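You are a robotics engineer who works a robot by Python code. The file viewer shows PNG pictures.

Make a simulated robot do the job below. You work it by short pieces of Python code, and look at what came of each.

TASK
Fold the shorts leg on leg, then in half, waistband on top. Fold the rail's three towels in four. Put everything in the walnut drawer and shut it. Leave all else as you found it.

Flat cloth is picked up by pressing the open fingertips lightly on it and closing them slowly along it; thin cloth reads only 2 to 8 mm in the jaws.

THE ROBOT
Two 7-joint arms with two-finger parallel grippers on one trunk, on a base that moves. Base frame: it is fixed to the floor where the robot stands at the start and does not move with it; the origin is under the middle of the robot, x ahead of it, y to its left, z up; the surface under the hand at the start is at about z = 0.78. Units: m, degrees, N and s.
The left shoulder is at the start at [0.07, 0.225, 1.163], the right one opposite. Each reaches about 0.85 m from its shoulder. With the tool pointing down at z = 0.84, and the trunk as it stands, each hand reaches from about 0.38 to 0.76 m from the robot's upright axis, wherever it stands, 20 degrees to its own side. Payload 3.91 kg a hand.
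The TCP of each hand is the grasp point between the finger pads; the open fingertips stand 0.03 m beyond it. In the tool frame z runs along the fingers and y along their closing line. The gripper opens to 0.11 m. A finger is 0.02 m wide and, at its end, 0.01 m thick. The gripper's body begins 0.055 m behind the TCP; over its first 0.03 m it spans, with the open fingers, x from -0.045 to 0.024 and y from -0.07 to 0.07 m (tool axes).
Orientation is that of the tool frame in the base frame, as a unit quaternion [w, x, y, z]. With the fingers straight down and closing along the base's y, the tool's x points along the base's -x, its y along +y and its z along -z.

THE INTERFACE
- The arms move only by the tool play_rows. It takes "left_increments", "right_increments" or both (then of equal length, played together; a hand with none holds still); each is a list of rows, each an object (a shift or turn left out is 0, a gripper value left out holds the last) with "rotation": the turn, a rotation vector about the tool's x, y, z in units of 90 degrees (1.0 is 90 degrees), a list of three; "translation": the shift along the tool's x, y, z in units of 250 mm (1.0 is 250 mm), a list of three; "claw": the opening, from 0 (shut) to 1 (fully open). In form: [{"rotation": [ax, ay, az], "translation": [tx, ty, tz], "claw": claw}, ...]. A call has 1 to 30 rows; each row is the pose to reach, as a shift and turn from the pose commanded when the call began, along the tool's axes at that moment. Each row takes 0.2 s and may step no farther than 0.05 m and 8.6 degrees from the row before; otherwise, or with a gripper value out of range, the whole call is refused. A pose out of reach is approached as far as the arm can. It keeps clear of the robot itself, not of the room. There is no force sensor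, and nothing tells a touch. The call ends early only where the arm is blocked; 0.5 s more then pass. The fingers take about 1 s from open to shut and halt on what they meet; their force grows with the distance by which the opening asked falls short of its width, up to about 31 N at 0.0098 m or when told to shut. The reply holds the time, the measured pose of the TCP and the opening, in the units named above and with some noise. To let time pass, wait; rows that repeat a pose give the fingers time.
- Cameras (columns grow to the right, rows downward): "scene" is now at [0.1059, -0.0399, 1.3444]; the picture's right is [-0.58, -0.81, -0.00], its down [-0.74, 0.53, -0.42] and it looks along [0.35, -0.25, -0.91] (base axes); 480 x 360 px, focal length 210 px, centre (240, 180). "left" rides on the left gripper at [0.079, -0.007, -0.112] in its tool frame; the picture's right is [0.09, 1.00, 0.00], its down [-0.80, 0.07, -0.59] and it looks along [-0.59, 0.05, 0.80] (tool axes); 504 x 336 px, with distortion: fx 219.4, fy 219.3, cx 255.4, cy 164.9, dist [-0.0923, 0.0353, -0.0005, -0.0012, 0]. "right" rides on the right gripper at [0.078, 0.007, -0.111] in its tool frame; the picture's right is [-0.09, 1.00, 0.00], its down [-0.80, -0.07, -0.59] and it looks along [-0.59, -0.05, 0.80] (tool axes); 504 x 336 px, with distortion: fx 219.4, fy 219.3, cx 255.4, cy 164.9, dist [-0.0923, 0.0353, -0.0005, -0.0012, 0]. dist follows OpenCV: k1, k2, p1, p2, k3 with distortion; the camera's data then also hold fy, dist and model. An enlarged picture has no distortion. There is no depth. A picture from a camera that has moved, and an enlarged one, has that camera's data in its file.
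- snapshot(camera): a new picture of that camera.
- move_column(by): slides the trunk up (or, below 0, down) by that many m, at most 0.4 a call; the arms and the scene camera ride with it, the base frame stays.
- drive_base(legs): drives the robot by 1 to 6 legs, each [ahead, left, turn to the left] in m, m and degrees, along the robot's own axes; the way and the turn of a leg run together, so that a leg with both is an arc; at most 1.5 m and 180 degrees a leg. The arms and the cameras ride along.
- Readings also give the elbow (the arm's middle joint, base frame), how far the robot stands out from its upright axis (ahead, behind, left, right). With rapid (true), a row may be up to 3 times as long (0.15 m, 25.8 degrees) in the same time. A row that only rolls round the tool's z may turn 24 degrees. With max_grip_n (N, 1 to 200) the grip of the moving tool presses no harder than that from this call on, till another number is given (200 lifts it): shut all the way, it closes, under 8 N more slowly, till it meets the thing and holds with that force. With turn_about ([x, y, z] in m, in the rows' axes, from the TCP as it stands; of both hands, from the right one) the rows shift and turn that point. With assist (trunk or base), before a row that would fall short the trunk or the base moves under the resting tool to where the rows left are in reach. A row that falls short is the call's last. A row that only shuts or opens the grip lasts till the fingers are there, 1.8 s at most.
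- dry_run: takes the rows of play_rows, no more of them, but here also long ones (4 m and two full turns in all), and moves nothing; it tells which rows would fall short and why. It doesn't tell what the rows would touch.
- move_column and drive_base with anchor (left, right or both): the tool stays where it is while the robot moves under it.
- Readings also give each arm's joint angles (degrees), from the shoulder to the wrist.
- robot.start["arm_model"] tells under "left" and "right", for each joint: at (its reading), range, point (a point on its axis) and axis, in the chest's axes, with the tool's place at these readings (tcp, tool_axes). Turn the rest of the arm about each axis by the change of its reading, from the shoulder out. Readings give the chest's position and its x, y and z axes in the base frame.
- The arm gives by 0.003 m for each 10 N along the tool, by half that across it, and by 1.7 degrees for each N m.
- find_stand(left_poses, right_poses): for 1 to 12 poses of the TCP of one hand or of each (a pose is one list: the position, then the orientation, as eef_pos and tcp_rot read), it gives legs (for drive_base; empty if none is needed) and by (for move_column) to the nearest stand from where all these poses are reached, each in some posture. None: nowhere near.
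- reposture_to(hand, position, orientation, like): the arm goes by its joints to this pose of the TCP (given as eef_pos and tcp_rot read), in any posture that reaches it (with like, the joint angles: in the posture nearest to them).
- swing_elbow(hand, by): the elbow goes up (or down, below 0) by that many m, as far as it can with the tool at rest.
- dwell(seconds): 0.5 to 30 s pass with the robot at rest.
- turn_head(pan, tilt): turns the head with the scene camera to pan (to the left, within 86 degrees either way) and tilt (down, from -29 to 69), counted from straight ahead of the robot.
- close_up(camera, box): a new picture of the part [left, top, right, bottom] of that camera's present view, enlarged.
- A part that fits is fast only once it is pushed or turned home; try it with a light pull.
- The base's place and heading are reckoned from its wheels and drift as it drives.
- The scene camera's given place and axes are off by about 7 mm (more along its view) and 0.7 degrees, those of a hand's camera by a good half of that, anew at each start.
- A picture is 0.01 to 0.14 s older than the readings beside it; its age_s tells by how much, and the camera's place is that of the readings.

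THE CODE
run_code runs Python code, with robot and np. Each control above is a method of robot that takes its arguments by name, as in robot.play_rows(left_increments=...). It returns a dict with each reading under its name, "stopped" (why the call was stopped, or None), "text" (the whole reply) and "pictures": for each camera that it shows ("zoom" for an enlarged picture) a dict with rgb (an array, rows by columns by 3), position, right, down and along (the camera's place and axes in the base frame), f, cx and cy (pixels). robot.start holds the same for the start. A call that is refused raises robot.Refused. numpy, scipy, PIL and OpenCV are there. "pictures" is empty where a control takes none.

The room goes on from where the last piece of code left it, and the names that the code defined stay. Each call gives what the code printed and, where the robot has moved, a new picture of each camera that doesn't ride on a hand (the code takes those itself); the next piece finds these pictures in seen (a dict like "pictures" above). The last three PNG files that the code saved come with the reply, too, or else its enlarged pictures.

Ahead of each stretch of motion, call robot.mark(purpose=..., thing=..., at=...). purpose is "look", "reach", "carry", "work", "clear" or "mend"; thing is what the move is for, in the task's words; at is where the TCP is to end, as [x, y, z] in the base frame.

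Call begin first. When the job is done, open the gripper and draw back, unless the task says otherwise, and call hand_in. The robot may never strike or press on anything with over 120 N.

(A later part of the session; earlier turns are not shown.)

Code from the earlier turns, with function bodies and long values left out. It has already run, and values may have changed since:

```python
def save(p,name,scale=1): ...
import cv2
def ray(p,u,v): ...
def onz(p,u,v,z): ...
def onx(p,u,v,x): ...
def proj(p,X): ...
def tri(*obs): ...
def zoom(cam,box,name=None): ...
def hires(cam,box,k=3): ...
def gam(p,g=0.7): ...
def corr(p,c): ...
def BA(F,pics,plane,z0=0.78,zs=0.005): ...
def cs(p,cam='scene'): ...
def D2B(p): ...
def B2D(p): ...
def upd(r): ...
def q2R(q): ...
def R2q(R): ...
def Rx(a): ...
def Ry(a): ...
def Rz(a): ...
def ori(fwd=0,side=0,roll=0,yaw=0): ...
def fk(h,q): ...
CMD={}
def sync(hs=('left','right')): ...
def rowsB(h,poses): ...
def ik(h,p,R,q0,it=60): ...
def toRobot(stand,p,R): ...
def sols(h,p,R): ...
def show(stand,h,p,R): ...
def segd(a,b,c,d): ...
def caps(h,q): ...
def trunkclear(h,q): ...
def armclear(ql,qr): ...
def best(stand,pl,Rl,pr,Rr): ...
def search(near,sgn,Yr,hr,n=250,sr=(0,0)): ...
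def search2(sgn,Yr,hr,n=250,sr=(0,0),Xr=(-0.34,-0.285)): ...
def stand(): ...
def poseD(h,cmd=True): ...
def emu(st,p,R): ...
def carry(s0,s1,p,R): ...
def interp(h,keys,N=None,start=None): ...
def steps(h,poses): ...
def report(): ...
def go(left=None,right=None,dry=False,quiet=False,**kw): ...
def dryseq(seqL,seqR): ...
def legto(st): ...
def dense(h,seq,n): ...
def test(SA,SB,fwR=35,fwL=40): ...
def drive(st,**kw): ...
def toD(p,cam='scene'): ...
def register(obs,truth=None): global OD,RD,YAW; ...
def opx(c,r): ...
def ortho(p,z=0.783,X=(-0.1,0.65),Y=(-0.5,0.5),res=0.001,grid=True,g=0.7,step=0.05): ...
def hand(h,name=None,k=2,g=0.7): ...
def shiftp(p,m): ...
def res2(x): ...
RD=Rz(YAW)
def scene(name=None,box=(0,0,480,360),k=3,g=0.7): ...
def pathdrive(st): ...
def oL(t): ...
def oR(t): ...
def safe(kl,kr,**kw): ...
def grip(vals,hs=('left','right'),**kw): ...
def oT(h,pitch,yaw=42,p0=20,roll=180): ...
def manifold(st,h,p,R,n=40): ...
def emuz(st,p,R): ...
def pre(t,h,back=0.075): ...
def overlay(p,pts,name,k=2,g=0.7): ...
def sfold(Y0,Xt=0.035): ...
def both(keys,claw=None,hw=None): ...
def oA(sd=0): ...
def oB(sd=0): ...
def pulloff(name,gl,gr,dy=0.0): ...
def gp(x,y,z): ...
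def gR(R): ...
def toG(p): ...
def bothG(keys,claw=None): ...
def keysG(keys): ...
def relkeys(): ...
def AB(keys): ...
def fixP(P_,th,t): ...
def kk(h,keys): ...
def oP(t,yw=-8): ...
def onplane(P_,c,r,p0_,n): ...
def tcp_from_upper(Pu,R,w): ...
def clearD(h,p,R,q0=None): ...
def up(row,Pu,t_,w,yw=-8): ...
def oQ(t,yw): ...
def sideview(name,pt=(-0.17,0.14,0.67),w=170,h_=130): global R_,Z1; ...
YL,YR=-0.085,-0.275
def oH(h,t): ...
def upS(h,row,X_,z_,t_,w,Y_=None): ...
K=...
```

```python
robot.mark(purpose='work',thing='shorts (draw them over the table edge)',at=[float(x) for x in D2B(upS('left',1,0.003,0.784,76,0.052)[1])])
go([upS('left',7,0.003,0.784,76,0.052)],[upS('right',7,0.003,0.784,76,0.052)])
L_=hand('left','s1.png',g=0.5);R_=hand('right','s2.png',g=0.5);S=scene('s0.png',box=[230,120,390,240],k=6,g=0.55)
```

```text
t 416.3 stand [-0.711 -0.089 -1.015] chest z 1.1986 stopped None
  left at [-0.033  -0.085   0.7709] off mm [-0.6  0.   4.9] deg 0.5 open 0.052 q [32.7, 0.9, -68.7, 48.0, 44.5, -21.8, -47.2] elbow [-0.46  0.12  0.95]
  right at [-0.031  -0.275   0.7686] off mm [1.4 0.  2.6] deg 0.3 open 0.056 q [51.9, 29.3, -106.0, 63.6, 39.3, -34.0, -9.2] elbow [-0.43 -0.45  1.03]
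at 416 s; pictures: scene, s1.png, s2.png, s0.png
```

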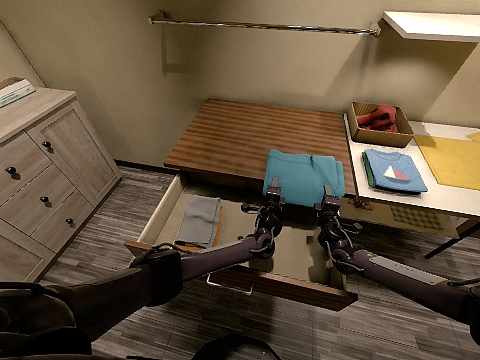

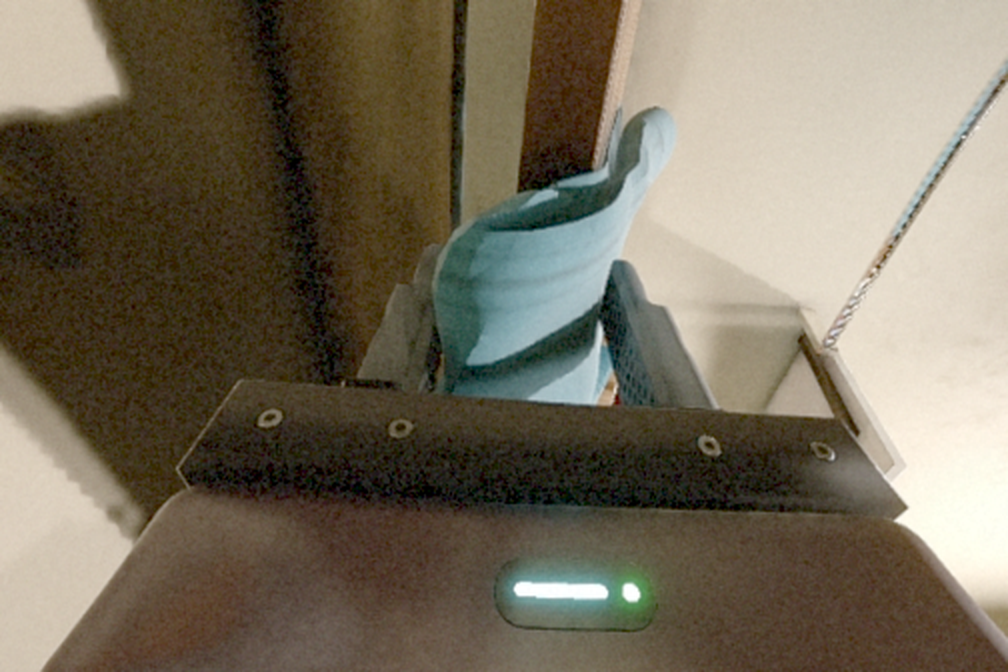

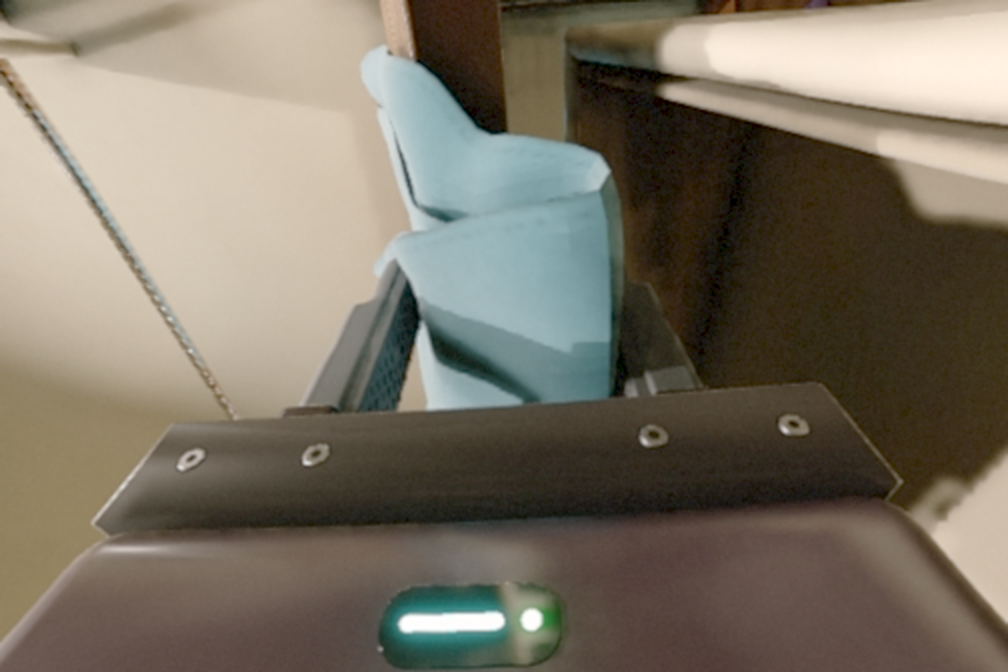

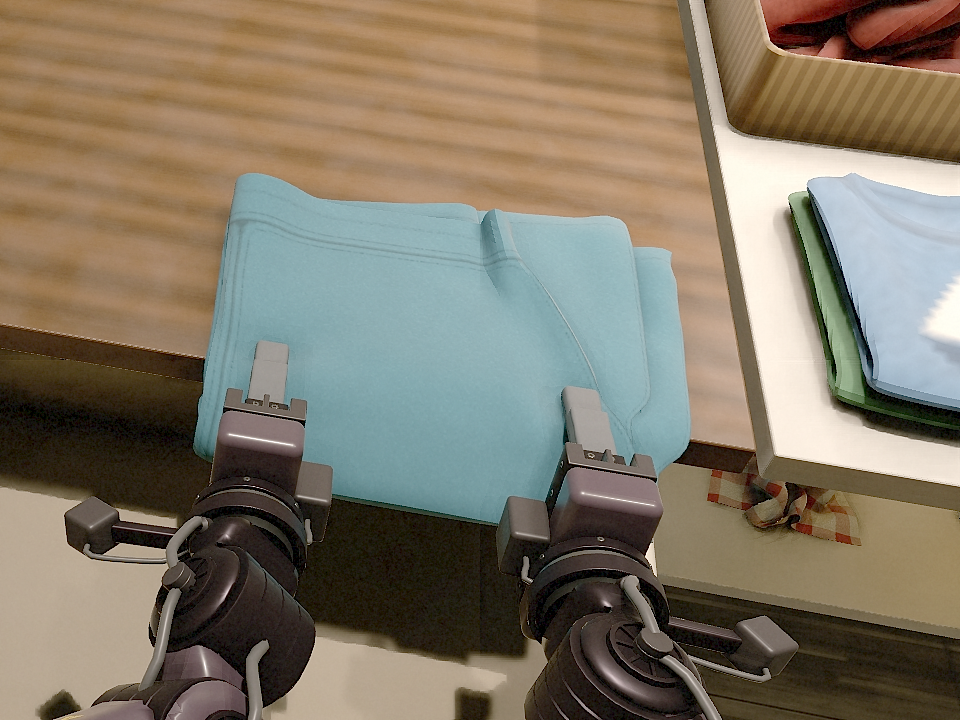

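```python
K={h:[upS(h,4,-0.003,0.792,72,0.018)] for h in('left','right')}
for h in K: K[h].append((5,K[h][0][1],None,0.0))
go(K['left'],K['right'])
L_=hand('left','s1.png',g=0.5);R_=hand('right','s2.png',g=0.5);S=scene('s0.png',box=[230,120,390,240],k=6,g=0.55)
```

```text
t 418.5 stand [-0.711 -0.089 -1.015] chest z 1.1986 stopped None
  left at [-0.0354 -0.0854  0.7957] off mm [-1.1 -0.4  3. ] deg 0.2 open 0.0123 q [32.4, 5.3, -66.5, 59.7, 41.2, -30.6, -51.5] elbow [-0.46  0.14  0.95]
  right at [-0.0336 -0.2747  0.7947] off mm [0.7 0.3 2. ] deg 0.2 open 0.0105 q [54.8, 35.0, -102.8, 73.9, 31.8, -37.2, -10.0] elbow [-0.43 -0.47  1.05]
at 418 s; pictures: scene, s1.png, s2.png, s0.png
```

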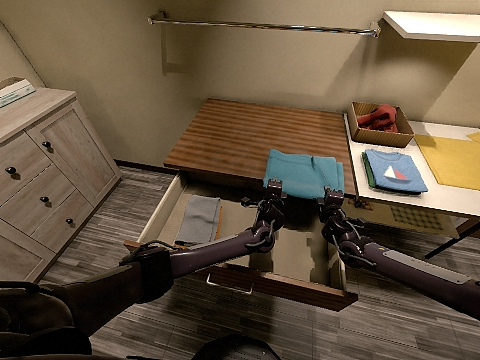

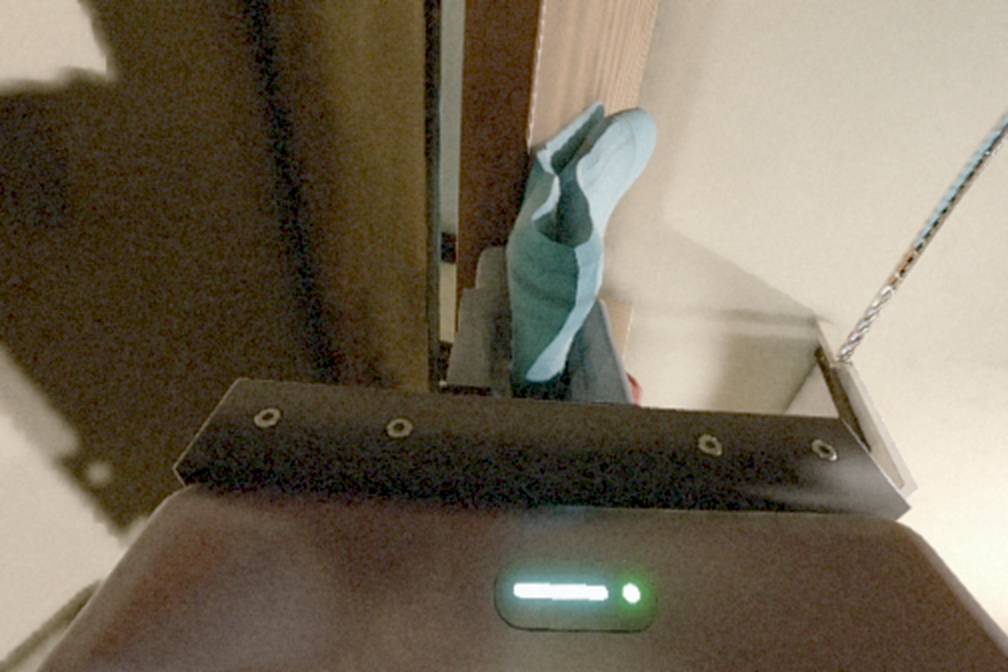

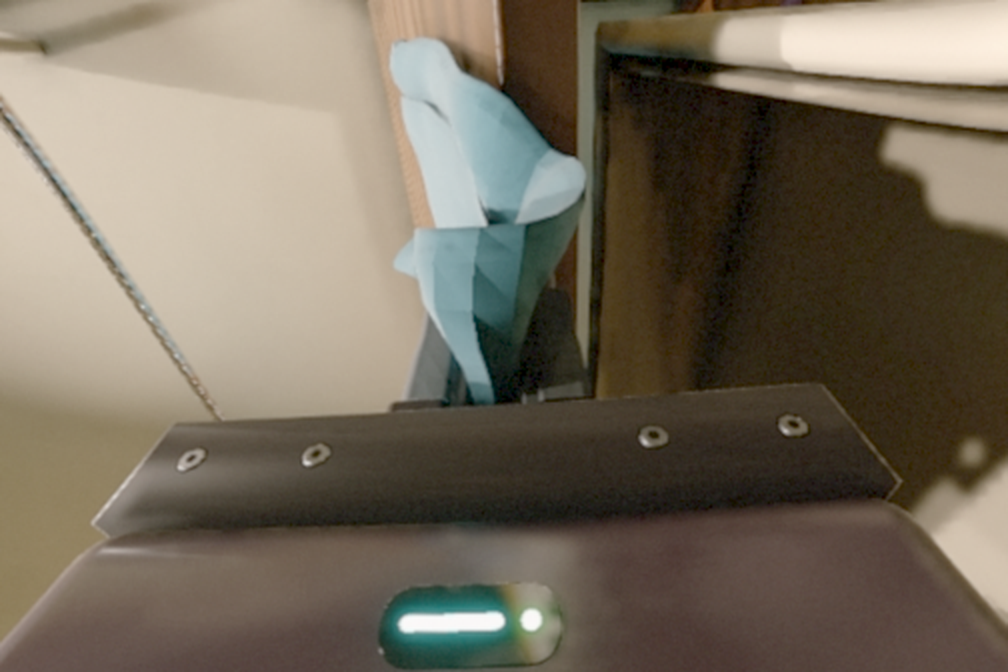

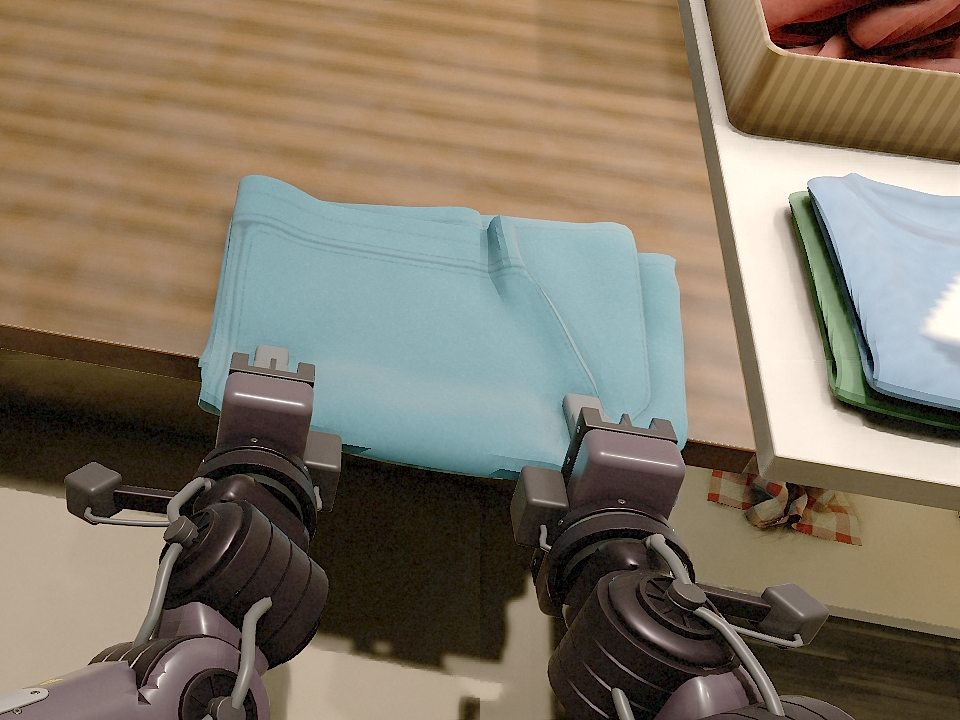

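```python
def SH(keys,claw=None): return ([(t,[x,YL+dy,z],oL(a_),claw) for t,x,dy,z,a_ in keys],[(t,[x,YR+dy,z],oR(a_),claw) for t,x,dy,z,a_ in keys])
robot.mark(purpose='carry',thing='shorts (into the drawer)',at=[float(x) for x in D2B([-0.215,YL+0.075,0.665])])
k1=[(4,-0.044,0.003,0.86,63),(10,-0.060,0.02,0.95,48),(15,-0.092,0.05,0.995,40)]
k2=[(19,-0.098,0.072,0.955,40),(25,-0.066,0.075,0.855,42)]
go(*SH(k1+k2+[(30,-0.11,0.075,0.79,40),(36,-0.175,0.075,0.715,30),(42,-0.213,0.075,0.668,19)]),dry=True)
if safe(*SH(k1+k2)):
    L_=hand('left','s1.png',g=0.5);R_=hand('right','s2.png',g=0.5);S=scene('s0.png',box=[200,130,400,280],k=5,g=0.55)
```

```text
{'left': (0.02, 2.5), 'right': (0.02, 2.5)} 42
every row is in reach
{'left': (0.022, 2.5), 'right': (0.022, 2.5)} 25
every row is in reach
t 424.0 stand [-0.711 -0.089 -1.015] chest z 1.1991 stopped None
  left at [-0.0671 -0.0098  0.8571] off mm [-1.1  0.2  2.1] deg 0.2 open 0.0105 q [21.8, 8.3, -32.1, 89.6, 13.1, -67.8, -68.7] elbow [-0.5   0.17  0.93]
  right at [-0.0658 -0.2003  0.8561] off mm [ 0.2 -0.3  1.1] deg 0.4 open 0.0103 q [64.5, 32.1, -80.2, 86.0, -43.7, -48.5, 25.5] elbow [-0.4  -0.46  1.09]
at 425 s; pictures: scene, s1.png, s2.png, s0.png
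```

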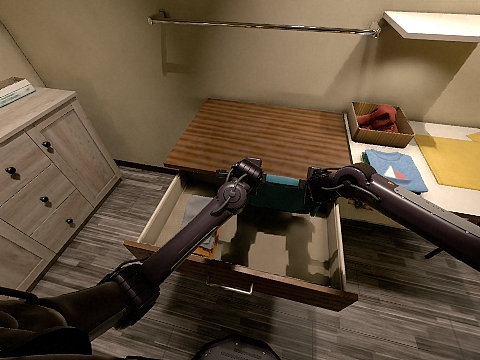

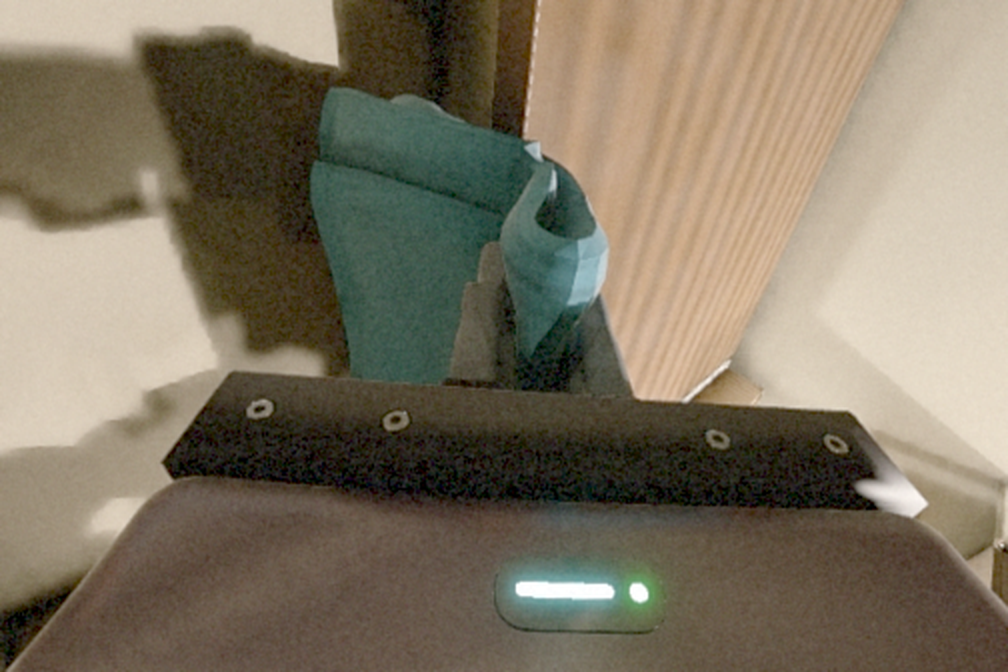

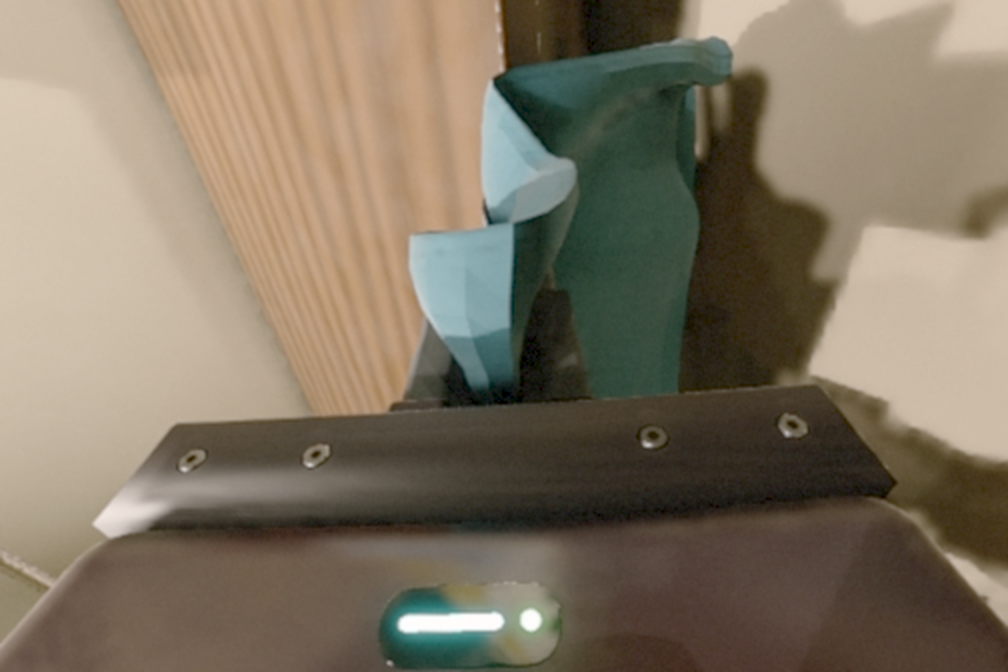

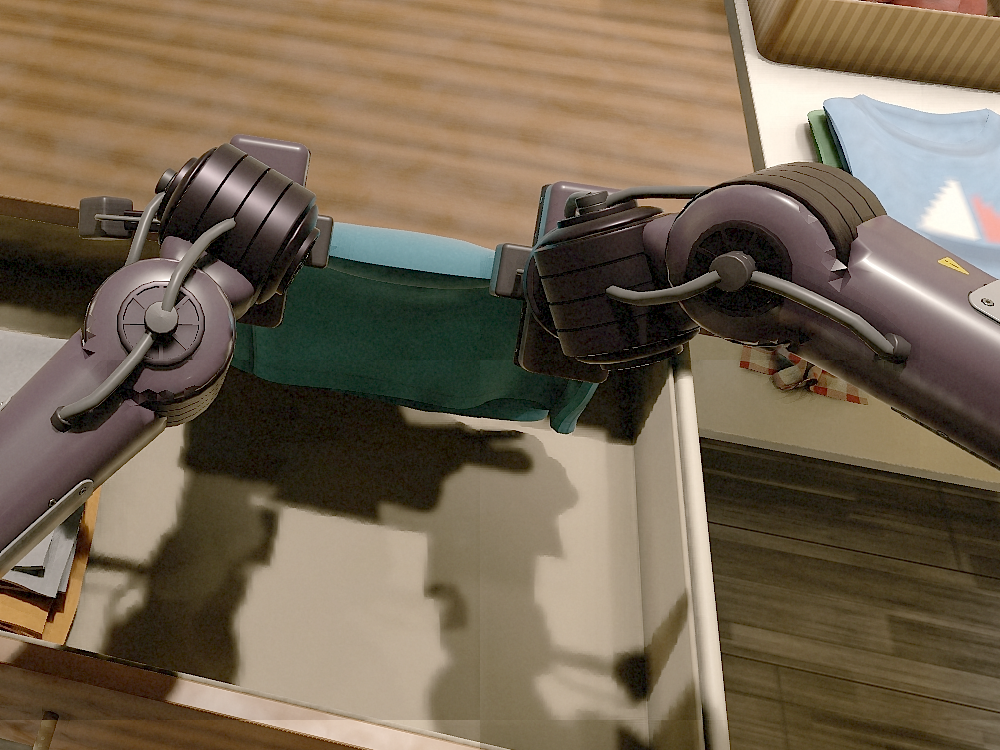

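```python
print(tri((S,553,431),(R_,730/2,82/2)),tri((S,573,431),(R_,728/2,42/2)))
print(tri((S,253,376),(L_,315/2,162/2)))
print(tri((S,440,407),(R_,697/2,205/2)))
for z in (0.64,0.65,0.66): print(np.round(onz(L_,330/2,88/2,z),3),np.round(onz(S,500,420,z),3))
```

```text
(array([-0.0642, -0.245 ,  0.6837]), [0.0006, 0.0006]) (array([-0.0588, -0.2614,  0.6805]), [0.0011, 0.0011])
(array([-0.065 , -0.006 ,  0.6855]), [0.0005, 0.0005])
(array([-0.04  , -0.1633,  0.6466]), [0.005, 0.005])
[-0.033  0.023  0.64 ] [-0.032 -0.212  0.64 ]
[-0.037  0.024  0.65 ] [-0.039 -0.21   0.65 ]
[-0.041  0.026  0.66 ] [-0.046 -0.208  0.66 ]
at 425 s; pictures: none, as the robot has not moved
```

```python
k3=[(2,-0.061,0.075,0.833,42),(7,-0.108,0.075,0.788,42),(14,-0.178,0.075,0.716,30),(20,-0.215,0.075,0.666,16)]
kl,kr=SH(k3)
for h,k_ in(('left',kl),('right',kr)):
    q_=None;o_=[]
    for p_,R_m,c_ in interp(h,k_)[7::2]:
        q_,e_,c_=clearD(h,B2D(p_),RD.T@R_m,q_);o_.append((c_['front'],c_['sideR'][0]))
    print(h,o_)
if safe(kl,kr):
    L_=hand('left','s1.png',g=0.5);R_=hand('right','s2.png',g=0.5);S=scene('s0.png',box=[180,150,380,300],k=5,g=0.5)
```

```text
left [((0.113, 4), 0.288), ((0.089, 4), 0.282), ((0.067, 4), 0.277), ((0.049, 4), 0.274), ((0.038, 4), 0.271), ((0.032, 4), 0.269), ((0.031, 4), 0.268)]
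right [((0.114, 4), 0.116), ((0.091, 4), 0.108), ((0.068, 4), 0.092), ((0.051, 4), 0.076), ((0.04, 4), 0.061), ((0.034, 4), 0.048), ((0.033, 4), 0.041)]
{'left': (0.015, 2.3), 'right': (0.015, 2.3)} 20
every row is in reach
t 430.1 stand [-0.711 -0.089 -1.015] chest z 1.1987 stopped None
  left at [-0.2151 -0.0102  0.6674] off mm [-0.1 -0.2  1.4] deg 0.4 open 0.0107 q [4.1, 4.2, -27.7, 83.4, 6.8, -70.3, -67.5] elbow [-0.59  0.15  0.9 ]
  right at [-0.2145 -0.2008  0.6671] off mm [ 0.5 -0.8  1.1] deg 0.3 open 0.0103 q [48.8, 28.5, -83.7, 78.4, -50.2, -40.8, 30.1] elbow [-0.43 -0.44  1.02]
at 430 s; pictures: scene, s1.png, s2.png, s0.png
```

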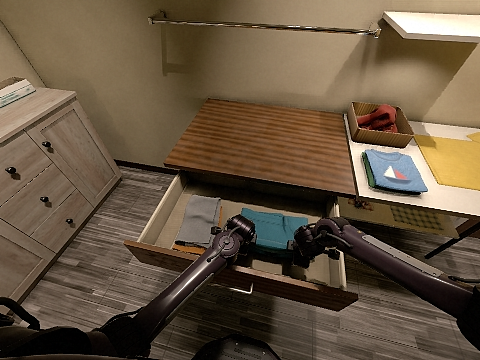

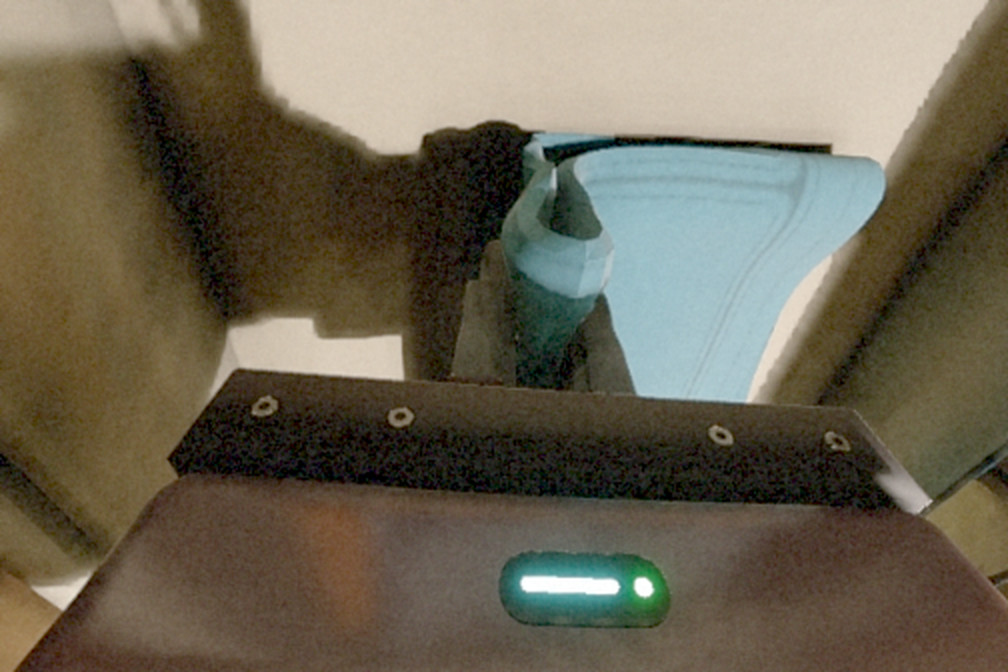

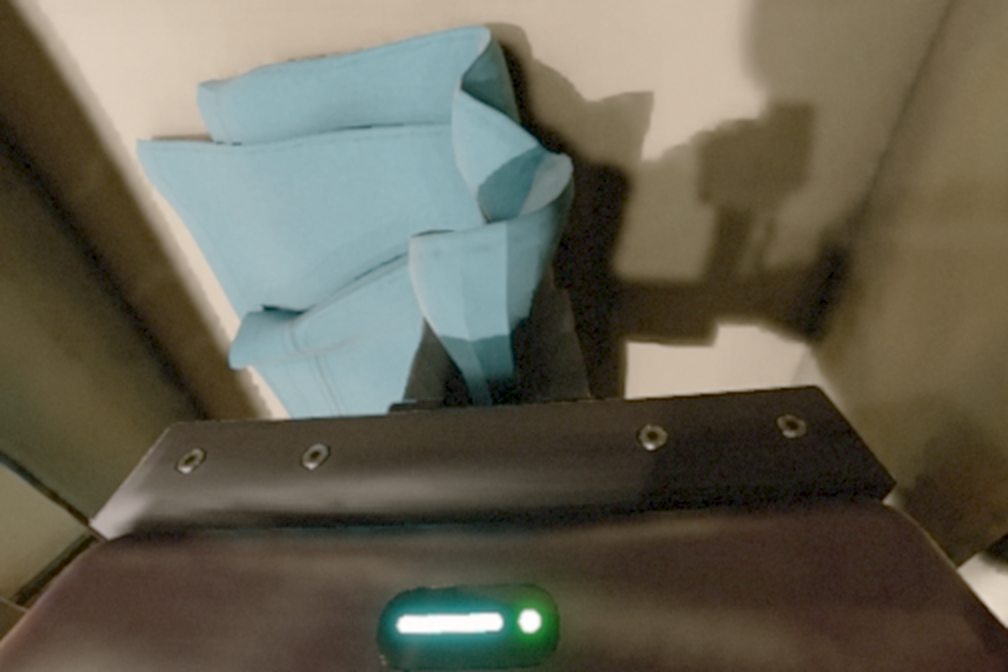

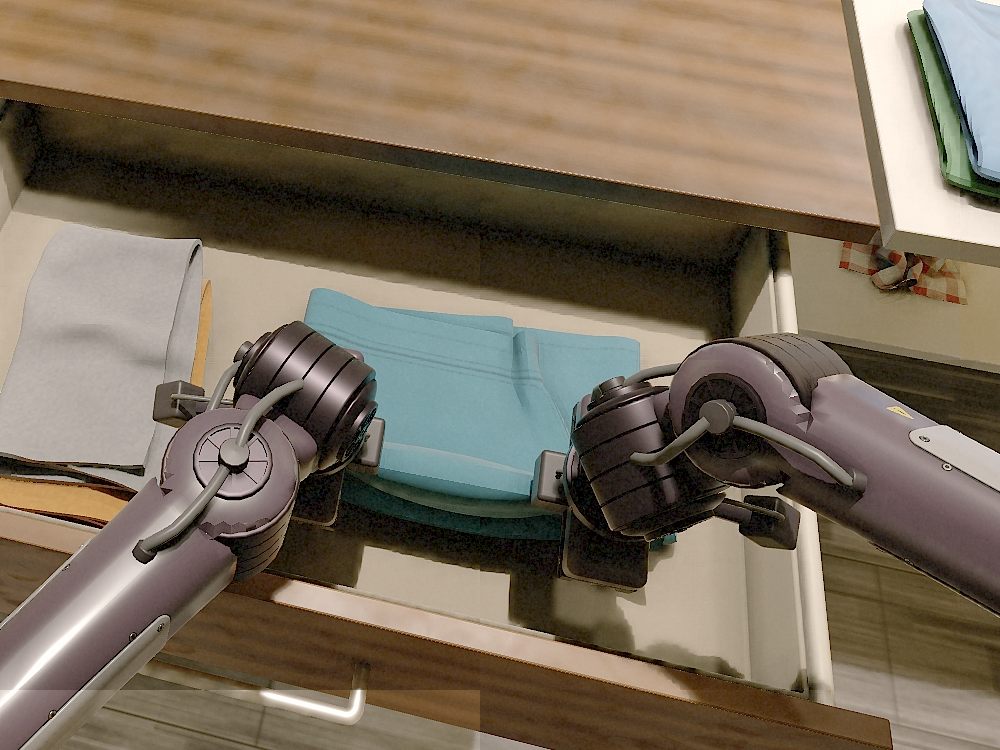

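```python
robot.mark(purpose='clear',thing='shorts',at=[float(x) for x in D2B([-0.26,YL+0.075,0.80])])
for h in CMD: CMD[h][2]=0.1
def SHc(keys): return ([(t,[x,YL+0.075,z],oL(a_),c) for t,x,z,a_,c in keys],[(t,[x,YR+0.075,z],oR(a_),c) for t,x,z,a_,c in keys])
kl,kr=SHc([(3,-0.219,0.676,16,0.6),(7,-0.232,0.715,16,0.65),(11,-0.256,0.765,18,0.65),(13,-0.262,0.80,22,0.65)])
print([clearD('left',B2D(p_),RD.T@R_m)[2]['front'] for p_,R_m,c_ in interp('left',kl)])
if safe(kl,kr):
    L_=hand('left','s1.png',g=0.5);R_=hand('right','s2.png',g=0.5);S=scene('s0.png',box=[180,150,380,300],k=5,g=0.5)
```

```text
[(0.029, 4), (0.026, 4), (0.023, 4), (0.019, 4), (0.015, 4), (0.012, 4), (0.012, 4), (0.014, 4), (0.019, 4), (0.028, 4), (0.04, 4), (0.056, 4), (0.069, 4)]
{'left': (0.02, 2.0), 'right': (0.02, 2.0)} 13
every row is in reach
t 433.6 stand [-0.711 -0.089 -1.015] chest z 1.1986 stopped None
  left at [-0.2625 -0.0094  0.8011] off mm [-0.5  0.6  1.1] deg 0.2 open 0.071 q [0.0, 16.6, -35.8, 114.2, 10.7, -86.8, -60.6] elbow [-0.61  0.21  0.91]
  right at [-0.2614 -0.2012  0.8012] off mm [ 0.6 -1.2  1.2] deg 0.4 open 0.0717 q [52.8, 37.6, -75.6, 108.4, -76.4, -49.7, 56.8] elbow [-0.44 -0.49  1.05]
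at 434 s; pictures: scene, s1.png, s2.png, s0.png
```

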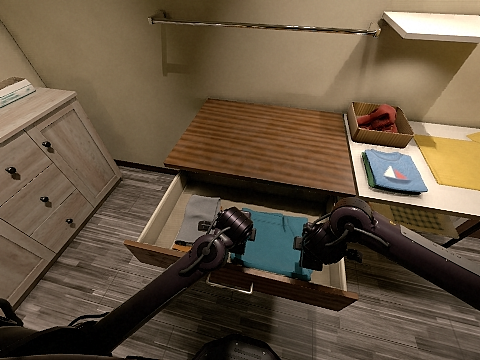

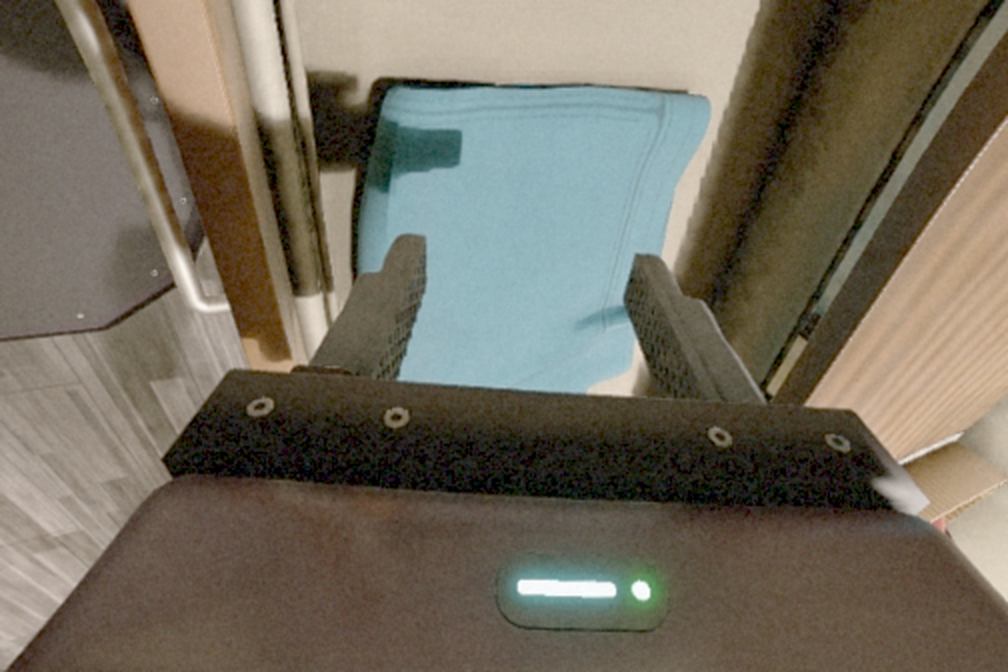

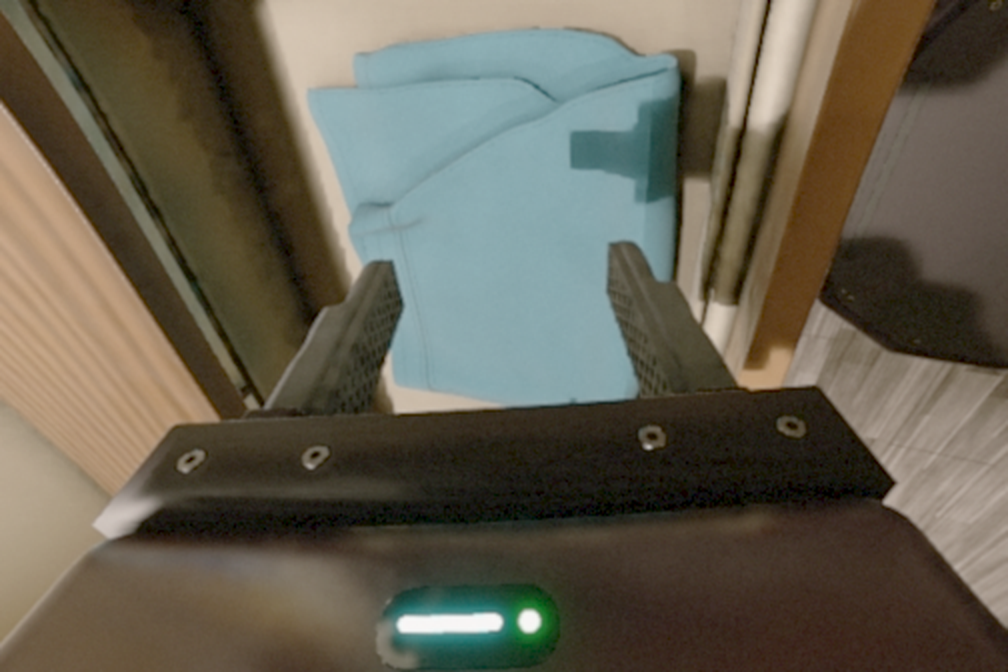

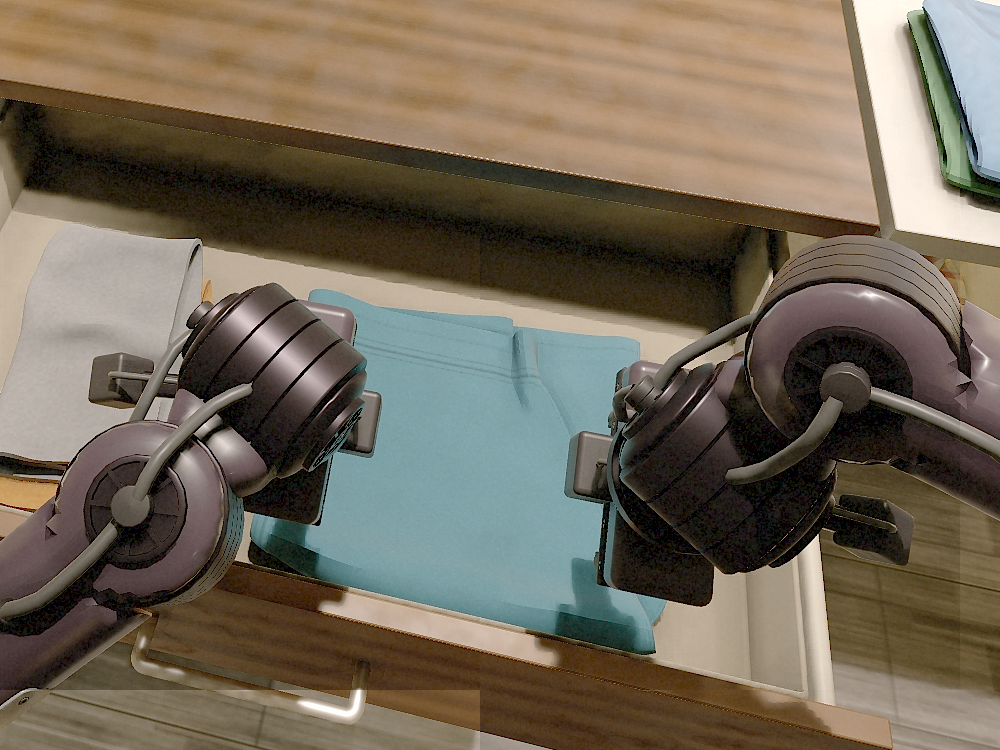

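```python
yh=0.0
a65=oL(65)[:,2];ph=np.array([-0.390,yh,0.683])
kl=[(6,[-0.36,0.0,0.83],oL(48),0.5),(10,[-0.425,0.0,0.785],oL(62),0.42),(15,ph-0.042*a65,oL(65),0.42),(19,ph,oL(65),0.42)]
kr=[(15,[-0.33,-0.36,0.93],oR(45),0.65)]
go(kl+[(29,[-0.2,yh,0.683],oL(65),0.42),(39,[-0.015,yh,0.683],oL(65),0.42)],kr,dry=True);
```

```text
{'left': (0.024, 4.3), 'right': (0.019, 1.5)} 39
left hand would fall short: row 19, 20, 21, 22, 23, 24, 25, 26, 27, 28, 29, 30 (row 19: joint 3 at its end (1 is at the shoulder); short by 0.021 m and 0.0 degrees; another posture of the arm reaches the last pose; with assist the robot looks for a place from which the rows are in reach)
right hand would fall short: row 11, 12, 13, 14, 15, 16, 17, 18, 19, 20, 21, 22, 23, 24, 25, 26, 27, 28, 29, 30 (row 11: joint 4, 5 at its end (1 is at the shoulder); short by 0.01 m and 2.0 degrees; the last pose is in reach with the trunk moved by 0.05 m; with assist the robot looks for a place from which the rows are in reach)
at 434 s; pictures: scene
```

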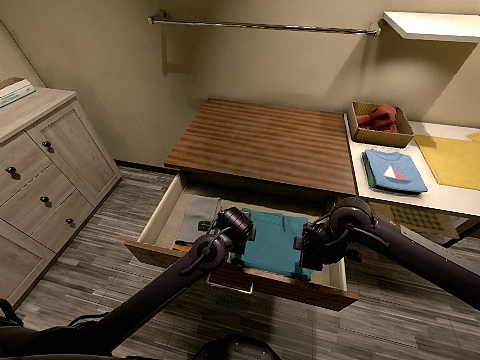

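```python
kr=[(15,[-0.24,-0.30,0.92],oR(38),0.65)]
go(None,kr,dry=True)
for t0,t1,t2,yw in [(50,55,62,0),(55,65,70,-12),(65,70,70,-15),(45,50,58,-10),(70,78,80,0)]:
    R0=oP(t0,yw);a_=R0[:,2]
    kl=[(6,[-0.36,0.0,0.83],oP((t0+22)/2+3,yw/2),0.5),(10,[-0.425,0.0,0.785],oP(t0-2,yw),0.42),(15,ph-0.042*a_,R0,0.42),(18,ph,R0,0.42),(24,[-0.2,yh,0.683],oP(t1,yw),0.42),(30,[-0.015,yh,0.683],oP(t2,yw),0.42)]
    print(t0,t1,t2,yw);go(kl,None,dry=True)
```

```text
{'right': (0.014, 1.1)} 15
every row is in reach
50 55 62 0
{'left': (0.038, 2.8)} 30
left hand would fall short: row 21, 22, 23, 24 (row 21: joint 3 at its end (1 is at the shoulder); short by 0.018 m and 0.0 degrees; another posture of the arm reaches the last pose; with assist the robot looks for a place from which the rows are in reach)
55 65 70 -12
{'left': (0.038, 3.4)} 30
left hand would fall short: row 18, 19, 20, 21, 22, 23, 24, 25, 26, 27, 28, 29, 30 (row 18: joint 3, 5 at its end (1 is at the shoulder); short by 0.015 m and 0.0 degrees; another posture of the arm reaches the last pose; with assist the robot looks for a place from which the rows are in reach)
65 70 70 -15
{'left': (0.038, 4.5)} 30
every row is in reach
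45 50 58 -10
{'left': (0.038, 2.6)} 30
left hand would fall short: row 16, 17, 18, 19, 20, 21, 22, 23, 24, 25, 26, 27, 28, 29, 30 (row 16: joint 3 at its end (1 is at the shoulder); short by 0.01 m and 0.0 degrees; another posture of the arm reaches the last pose; with assist the robot looks for a place from which the rows are in reach)
70 78 80 0
{'left': (0.038, 4.8)} 30
left hand would fall short: row 10, 11, 12, 13, 22, 23, 24, 25, 26, 27, 28, 29, 30 (row 10: joint 3, 6 at its end (1 is at the shoulder); short by 0.008 m and 2.0 degrees; another posture of the arm reaches the last pose; with assist the robot looks for a place from which the rows are in reach)
at 434 s; pictures: scene
```

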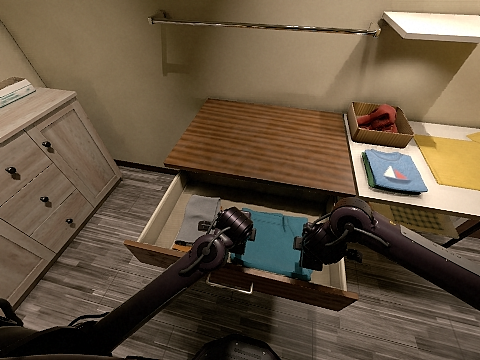

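```python
print('handle',np.round(onz(S,353,716,0.681),3),np.round(onz(S,139,664,0.681),3))
R0=oP(65,-15);a_=R0[:,2]
kl=[(6,[-0.36,0.0,0.83],oP(46.5,-7.5),0.5),(10,[-0.425,0.0,0.785],oP(63,-15),0.42),(15,ph-0.042*a_,R0,0.42)]
robot.mark(purpose='reach',thing='walnut drawer (handle)',at=[float(x) for x in D2B(ph)])
if safe(kl,kr):
    L_=hand('left','s1.png',g=0.5);S=scene('s0.png',box=[120,150,370,320],k=5,g=0.5)
    save(ortho(S,z=0.635,X=(-0.36,0.1),Y=(-0.36,0.36),res=0.0007,step=0.05,g=0.5),'s2.png')
    print(proj(L_,[[-0.385,0.071,0.681],[-0.385,0,0.681],[-0.385,-0.066,0.681]])*2)
```

```text
handle [-0.384 -0.067  0.681] [-0.385  0.071  0.681]
{'left': (0.024, 4.5), 'right': (0.014, 1.1)} 15
every row is in reach
t 438.7 stand [-0.711 -0.089 -1.015] chest z 1.1989 stopped None
  left at [-0.4268  0.0092  0.7013] off mm [-0.  -0.7  0.6] deg 0.2 open 0.0462 q [-18.4, 38.8, -71.6, 102.7, 57.7, -4.4, -67.2] elbow [-0.7   0.31  0.96]
  right at [-0.2395 -0.3008  0.9208] off mm [ 0.5 -0.8  0.8] deg 0.5 open 0.0717 q [57.5, 63.4, -67.2, 128.9, -68.6, -47.2, 48.2] elbow [-0.51 -0.58  1.12]
[[531.1364  51.093 ]
 [529.5642 247.8542]
 [528.442  349.1917]]
at 439 s; pictures: scene, s1.png, s0.png, s2.png
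```

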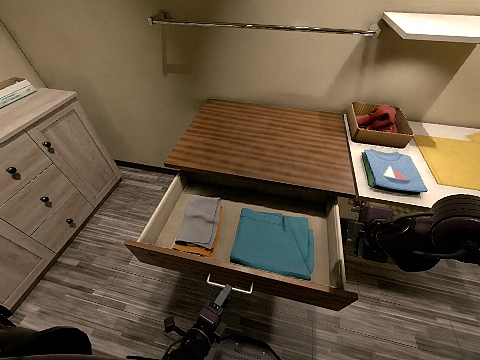

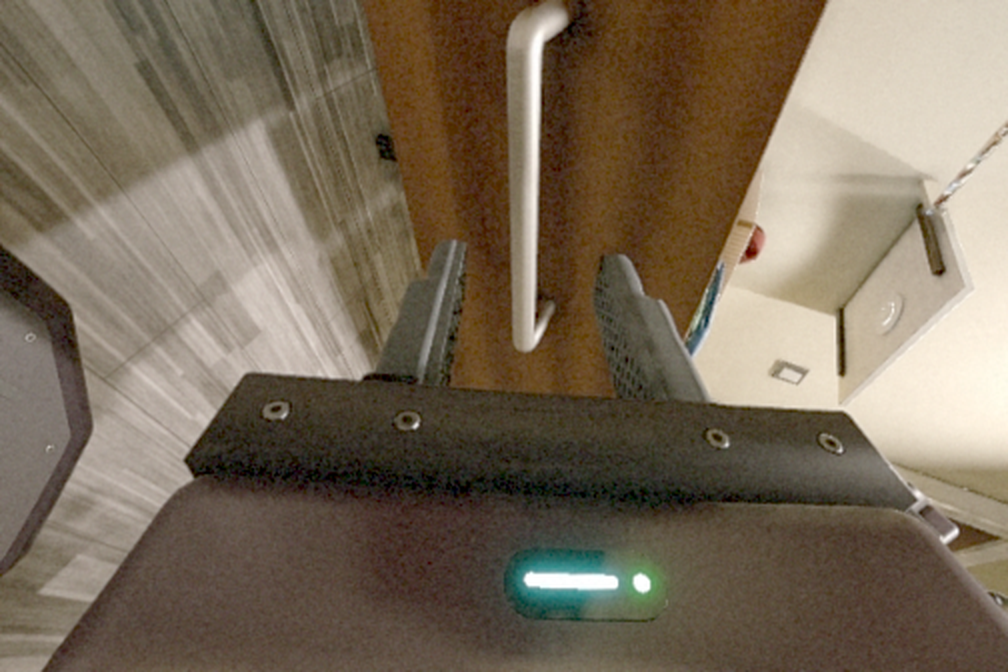

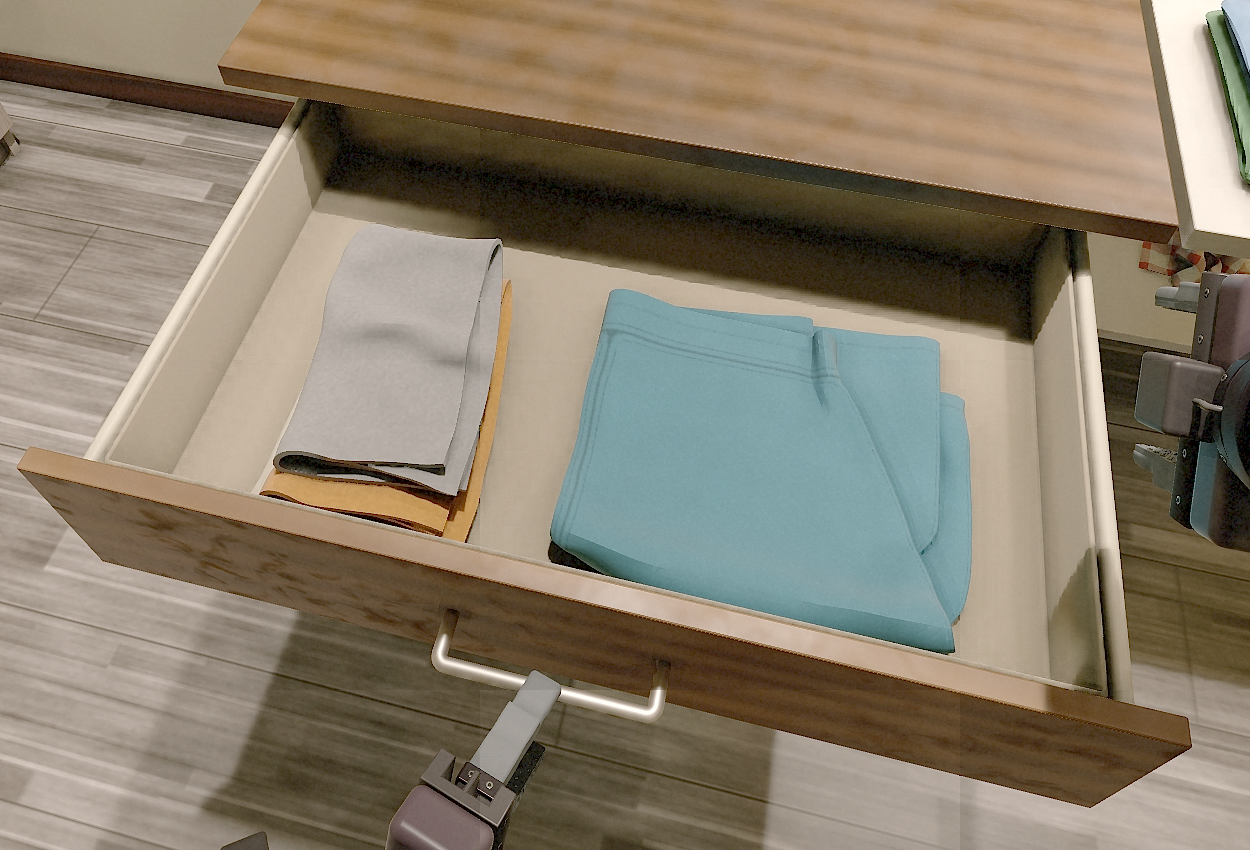

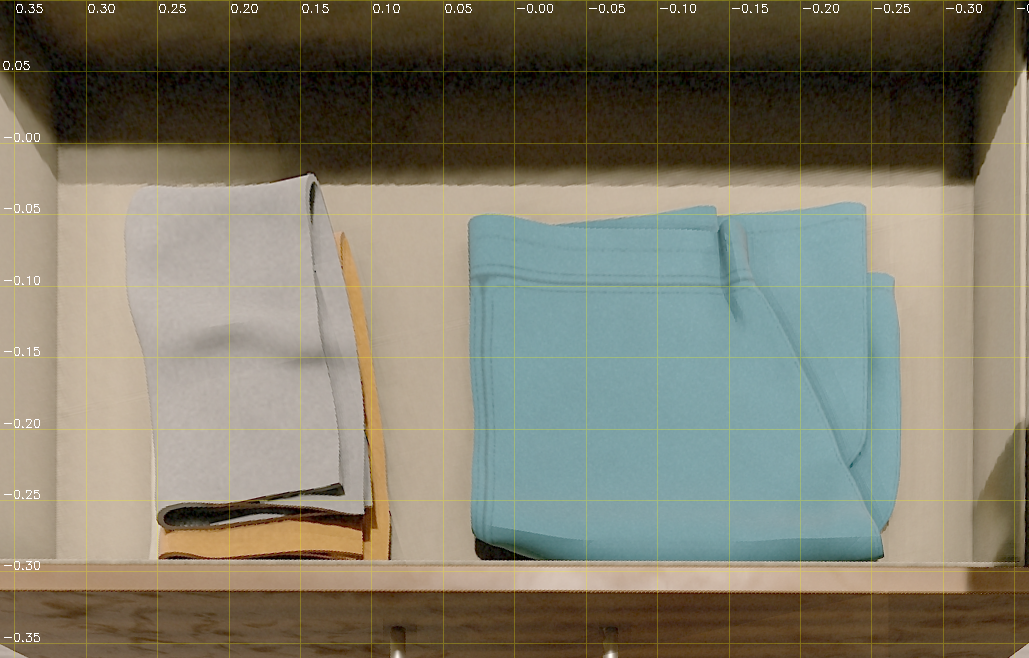

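```python
z2=robot.close_up(camera='scene',box=[285,210,325,240])['pictures']['zoom'];save(cv2.convertScaleAbs(gam(z2,0.6),alpha=1.6,beta=-110),'s0.png',2)
z3=robot.close_up(camera='scene',box=[275,245,330,286])['pictures']['zoom'];save(cv2.convertScaleAbs(gam(z3,0.6),alpha=1.5,beta=-80),'s1.png',2)
R_=hand('right','s2.png',g=0.5)
```

```text
at 439 s; pictures: s0.png, s1.png, s2.png
```

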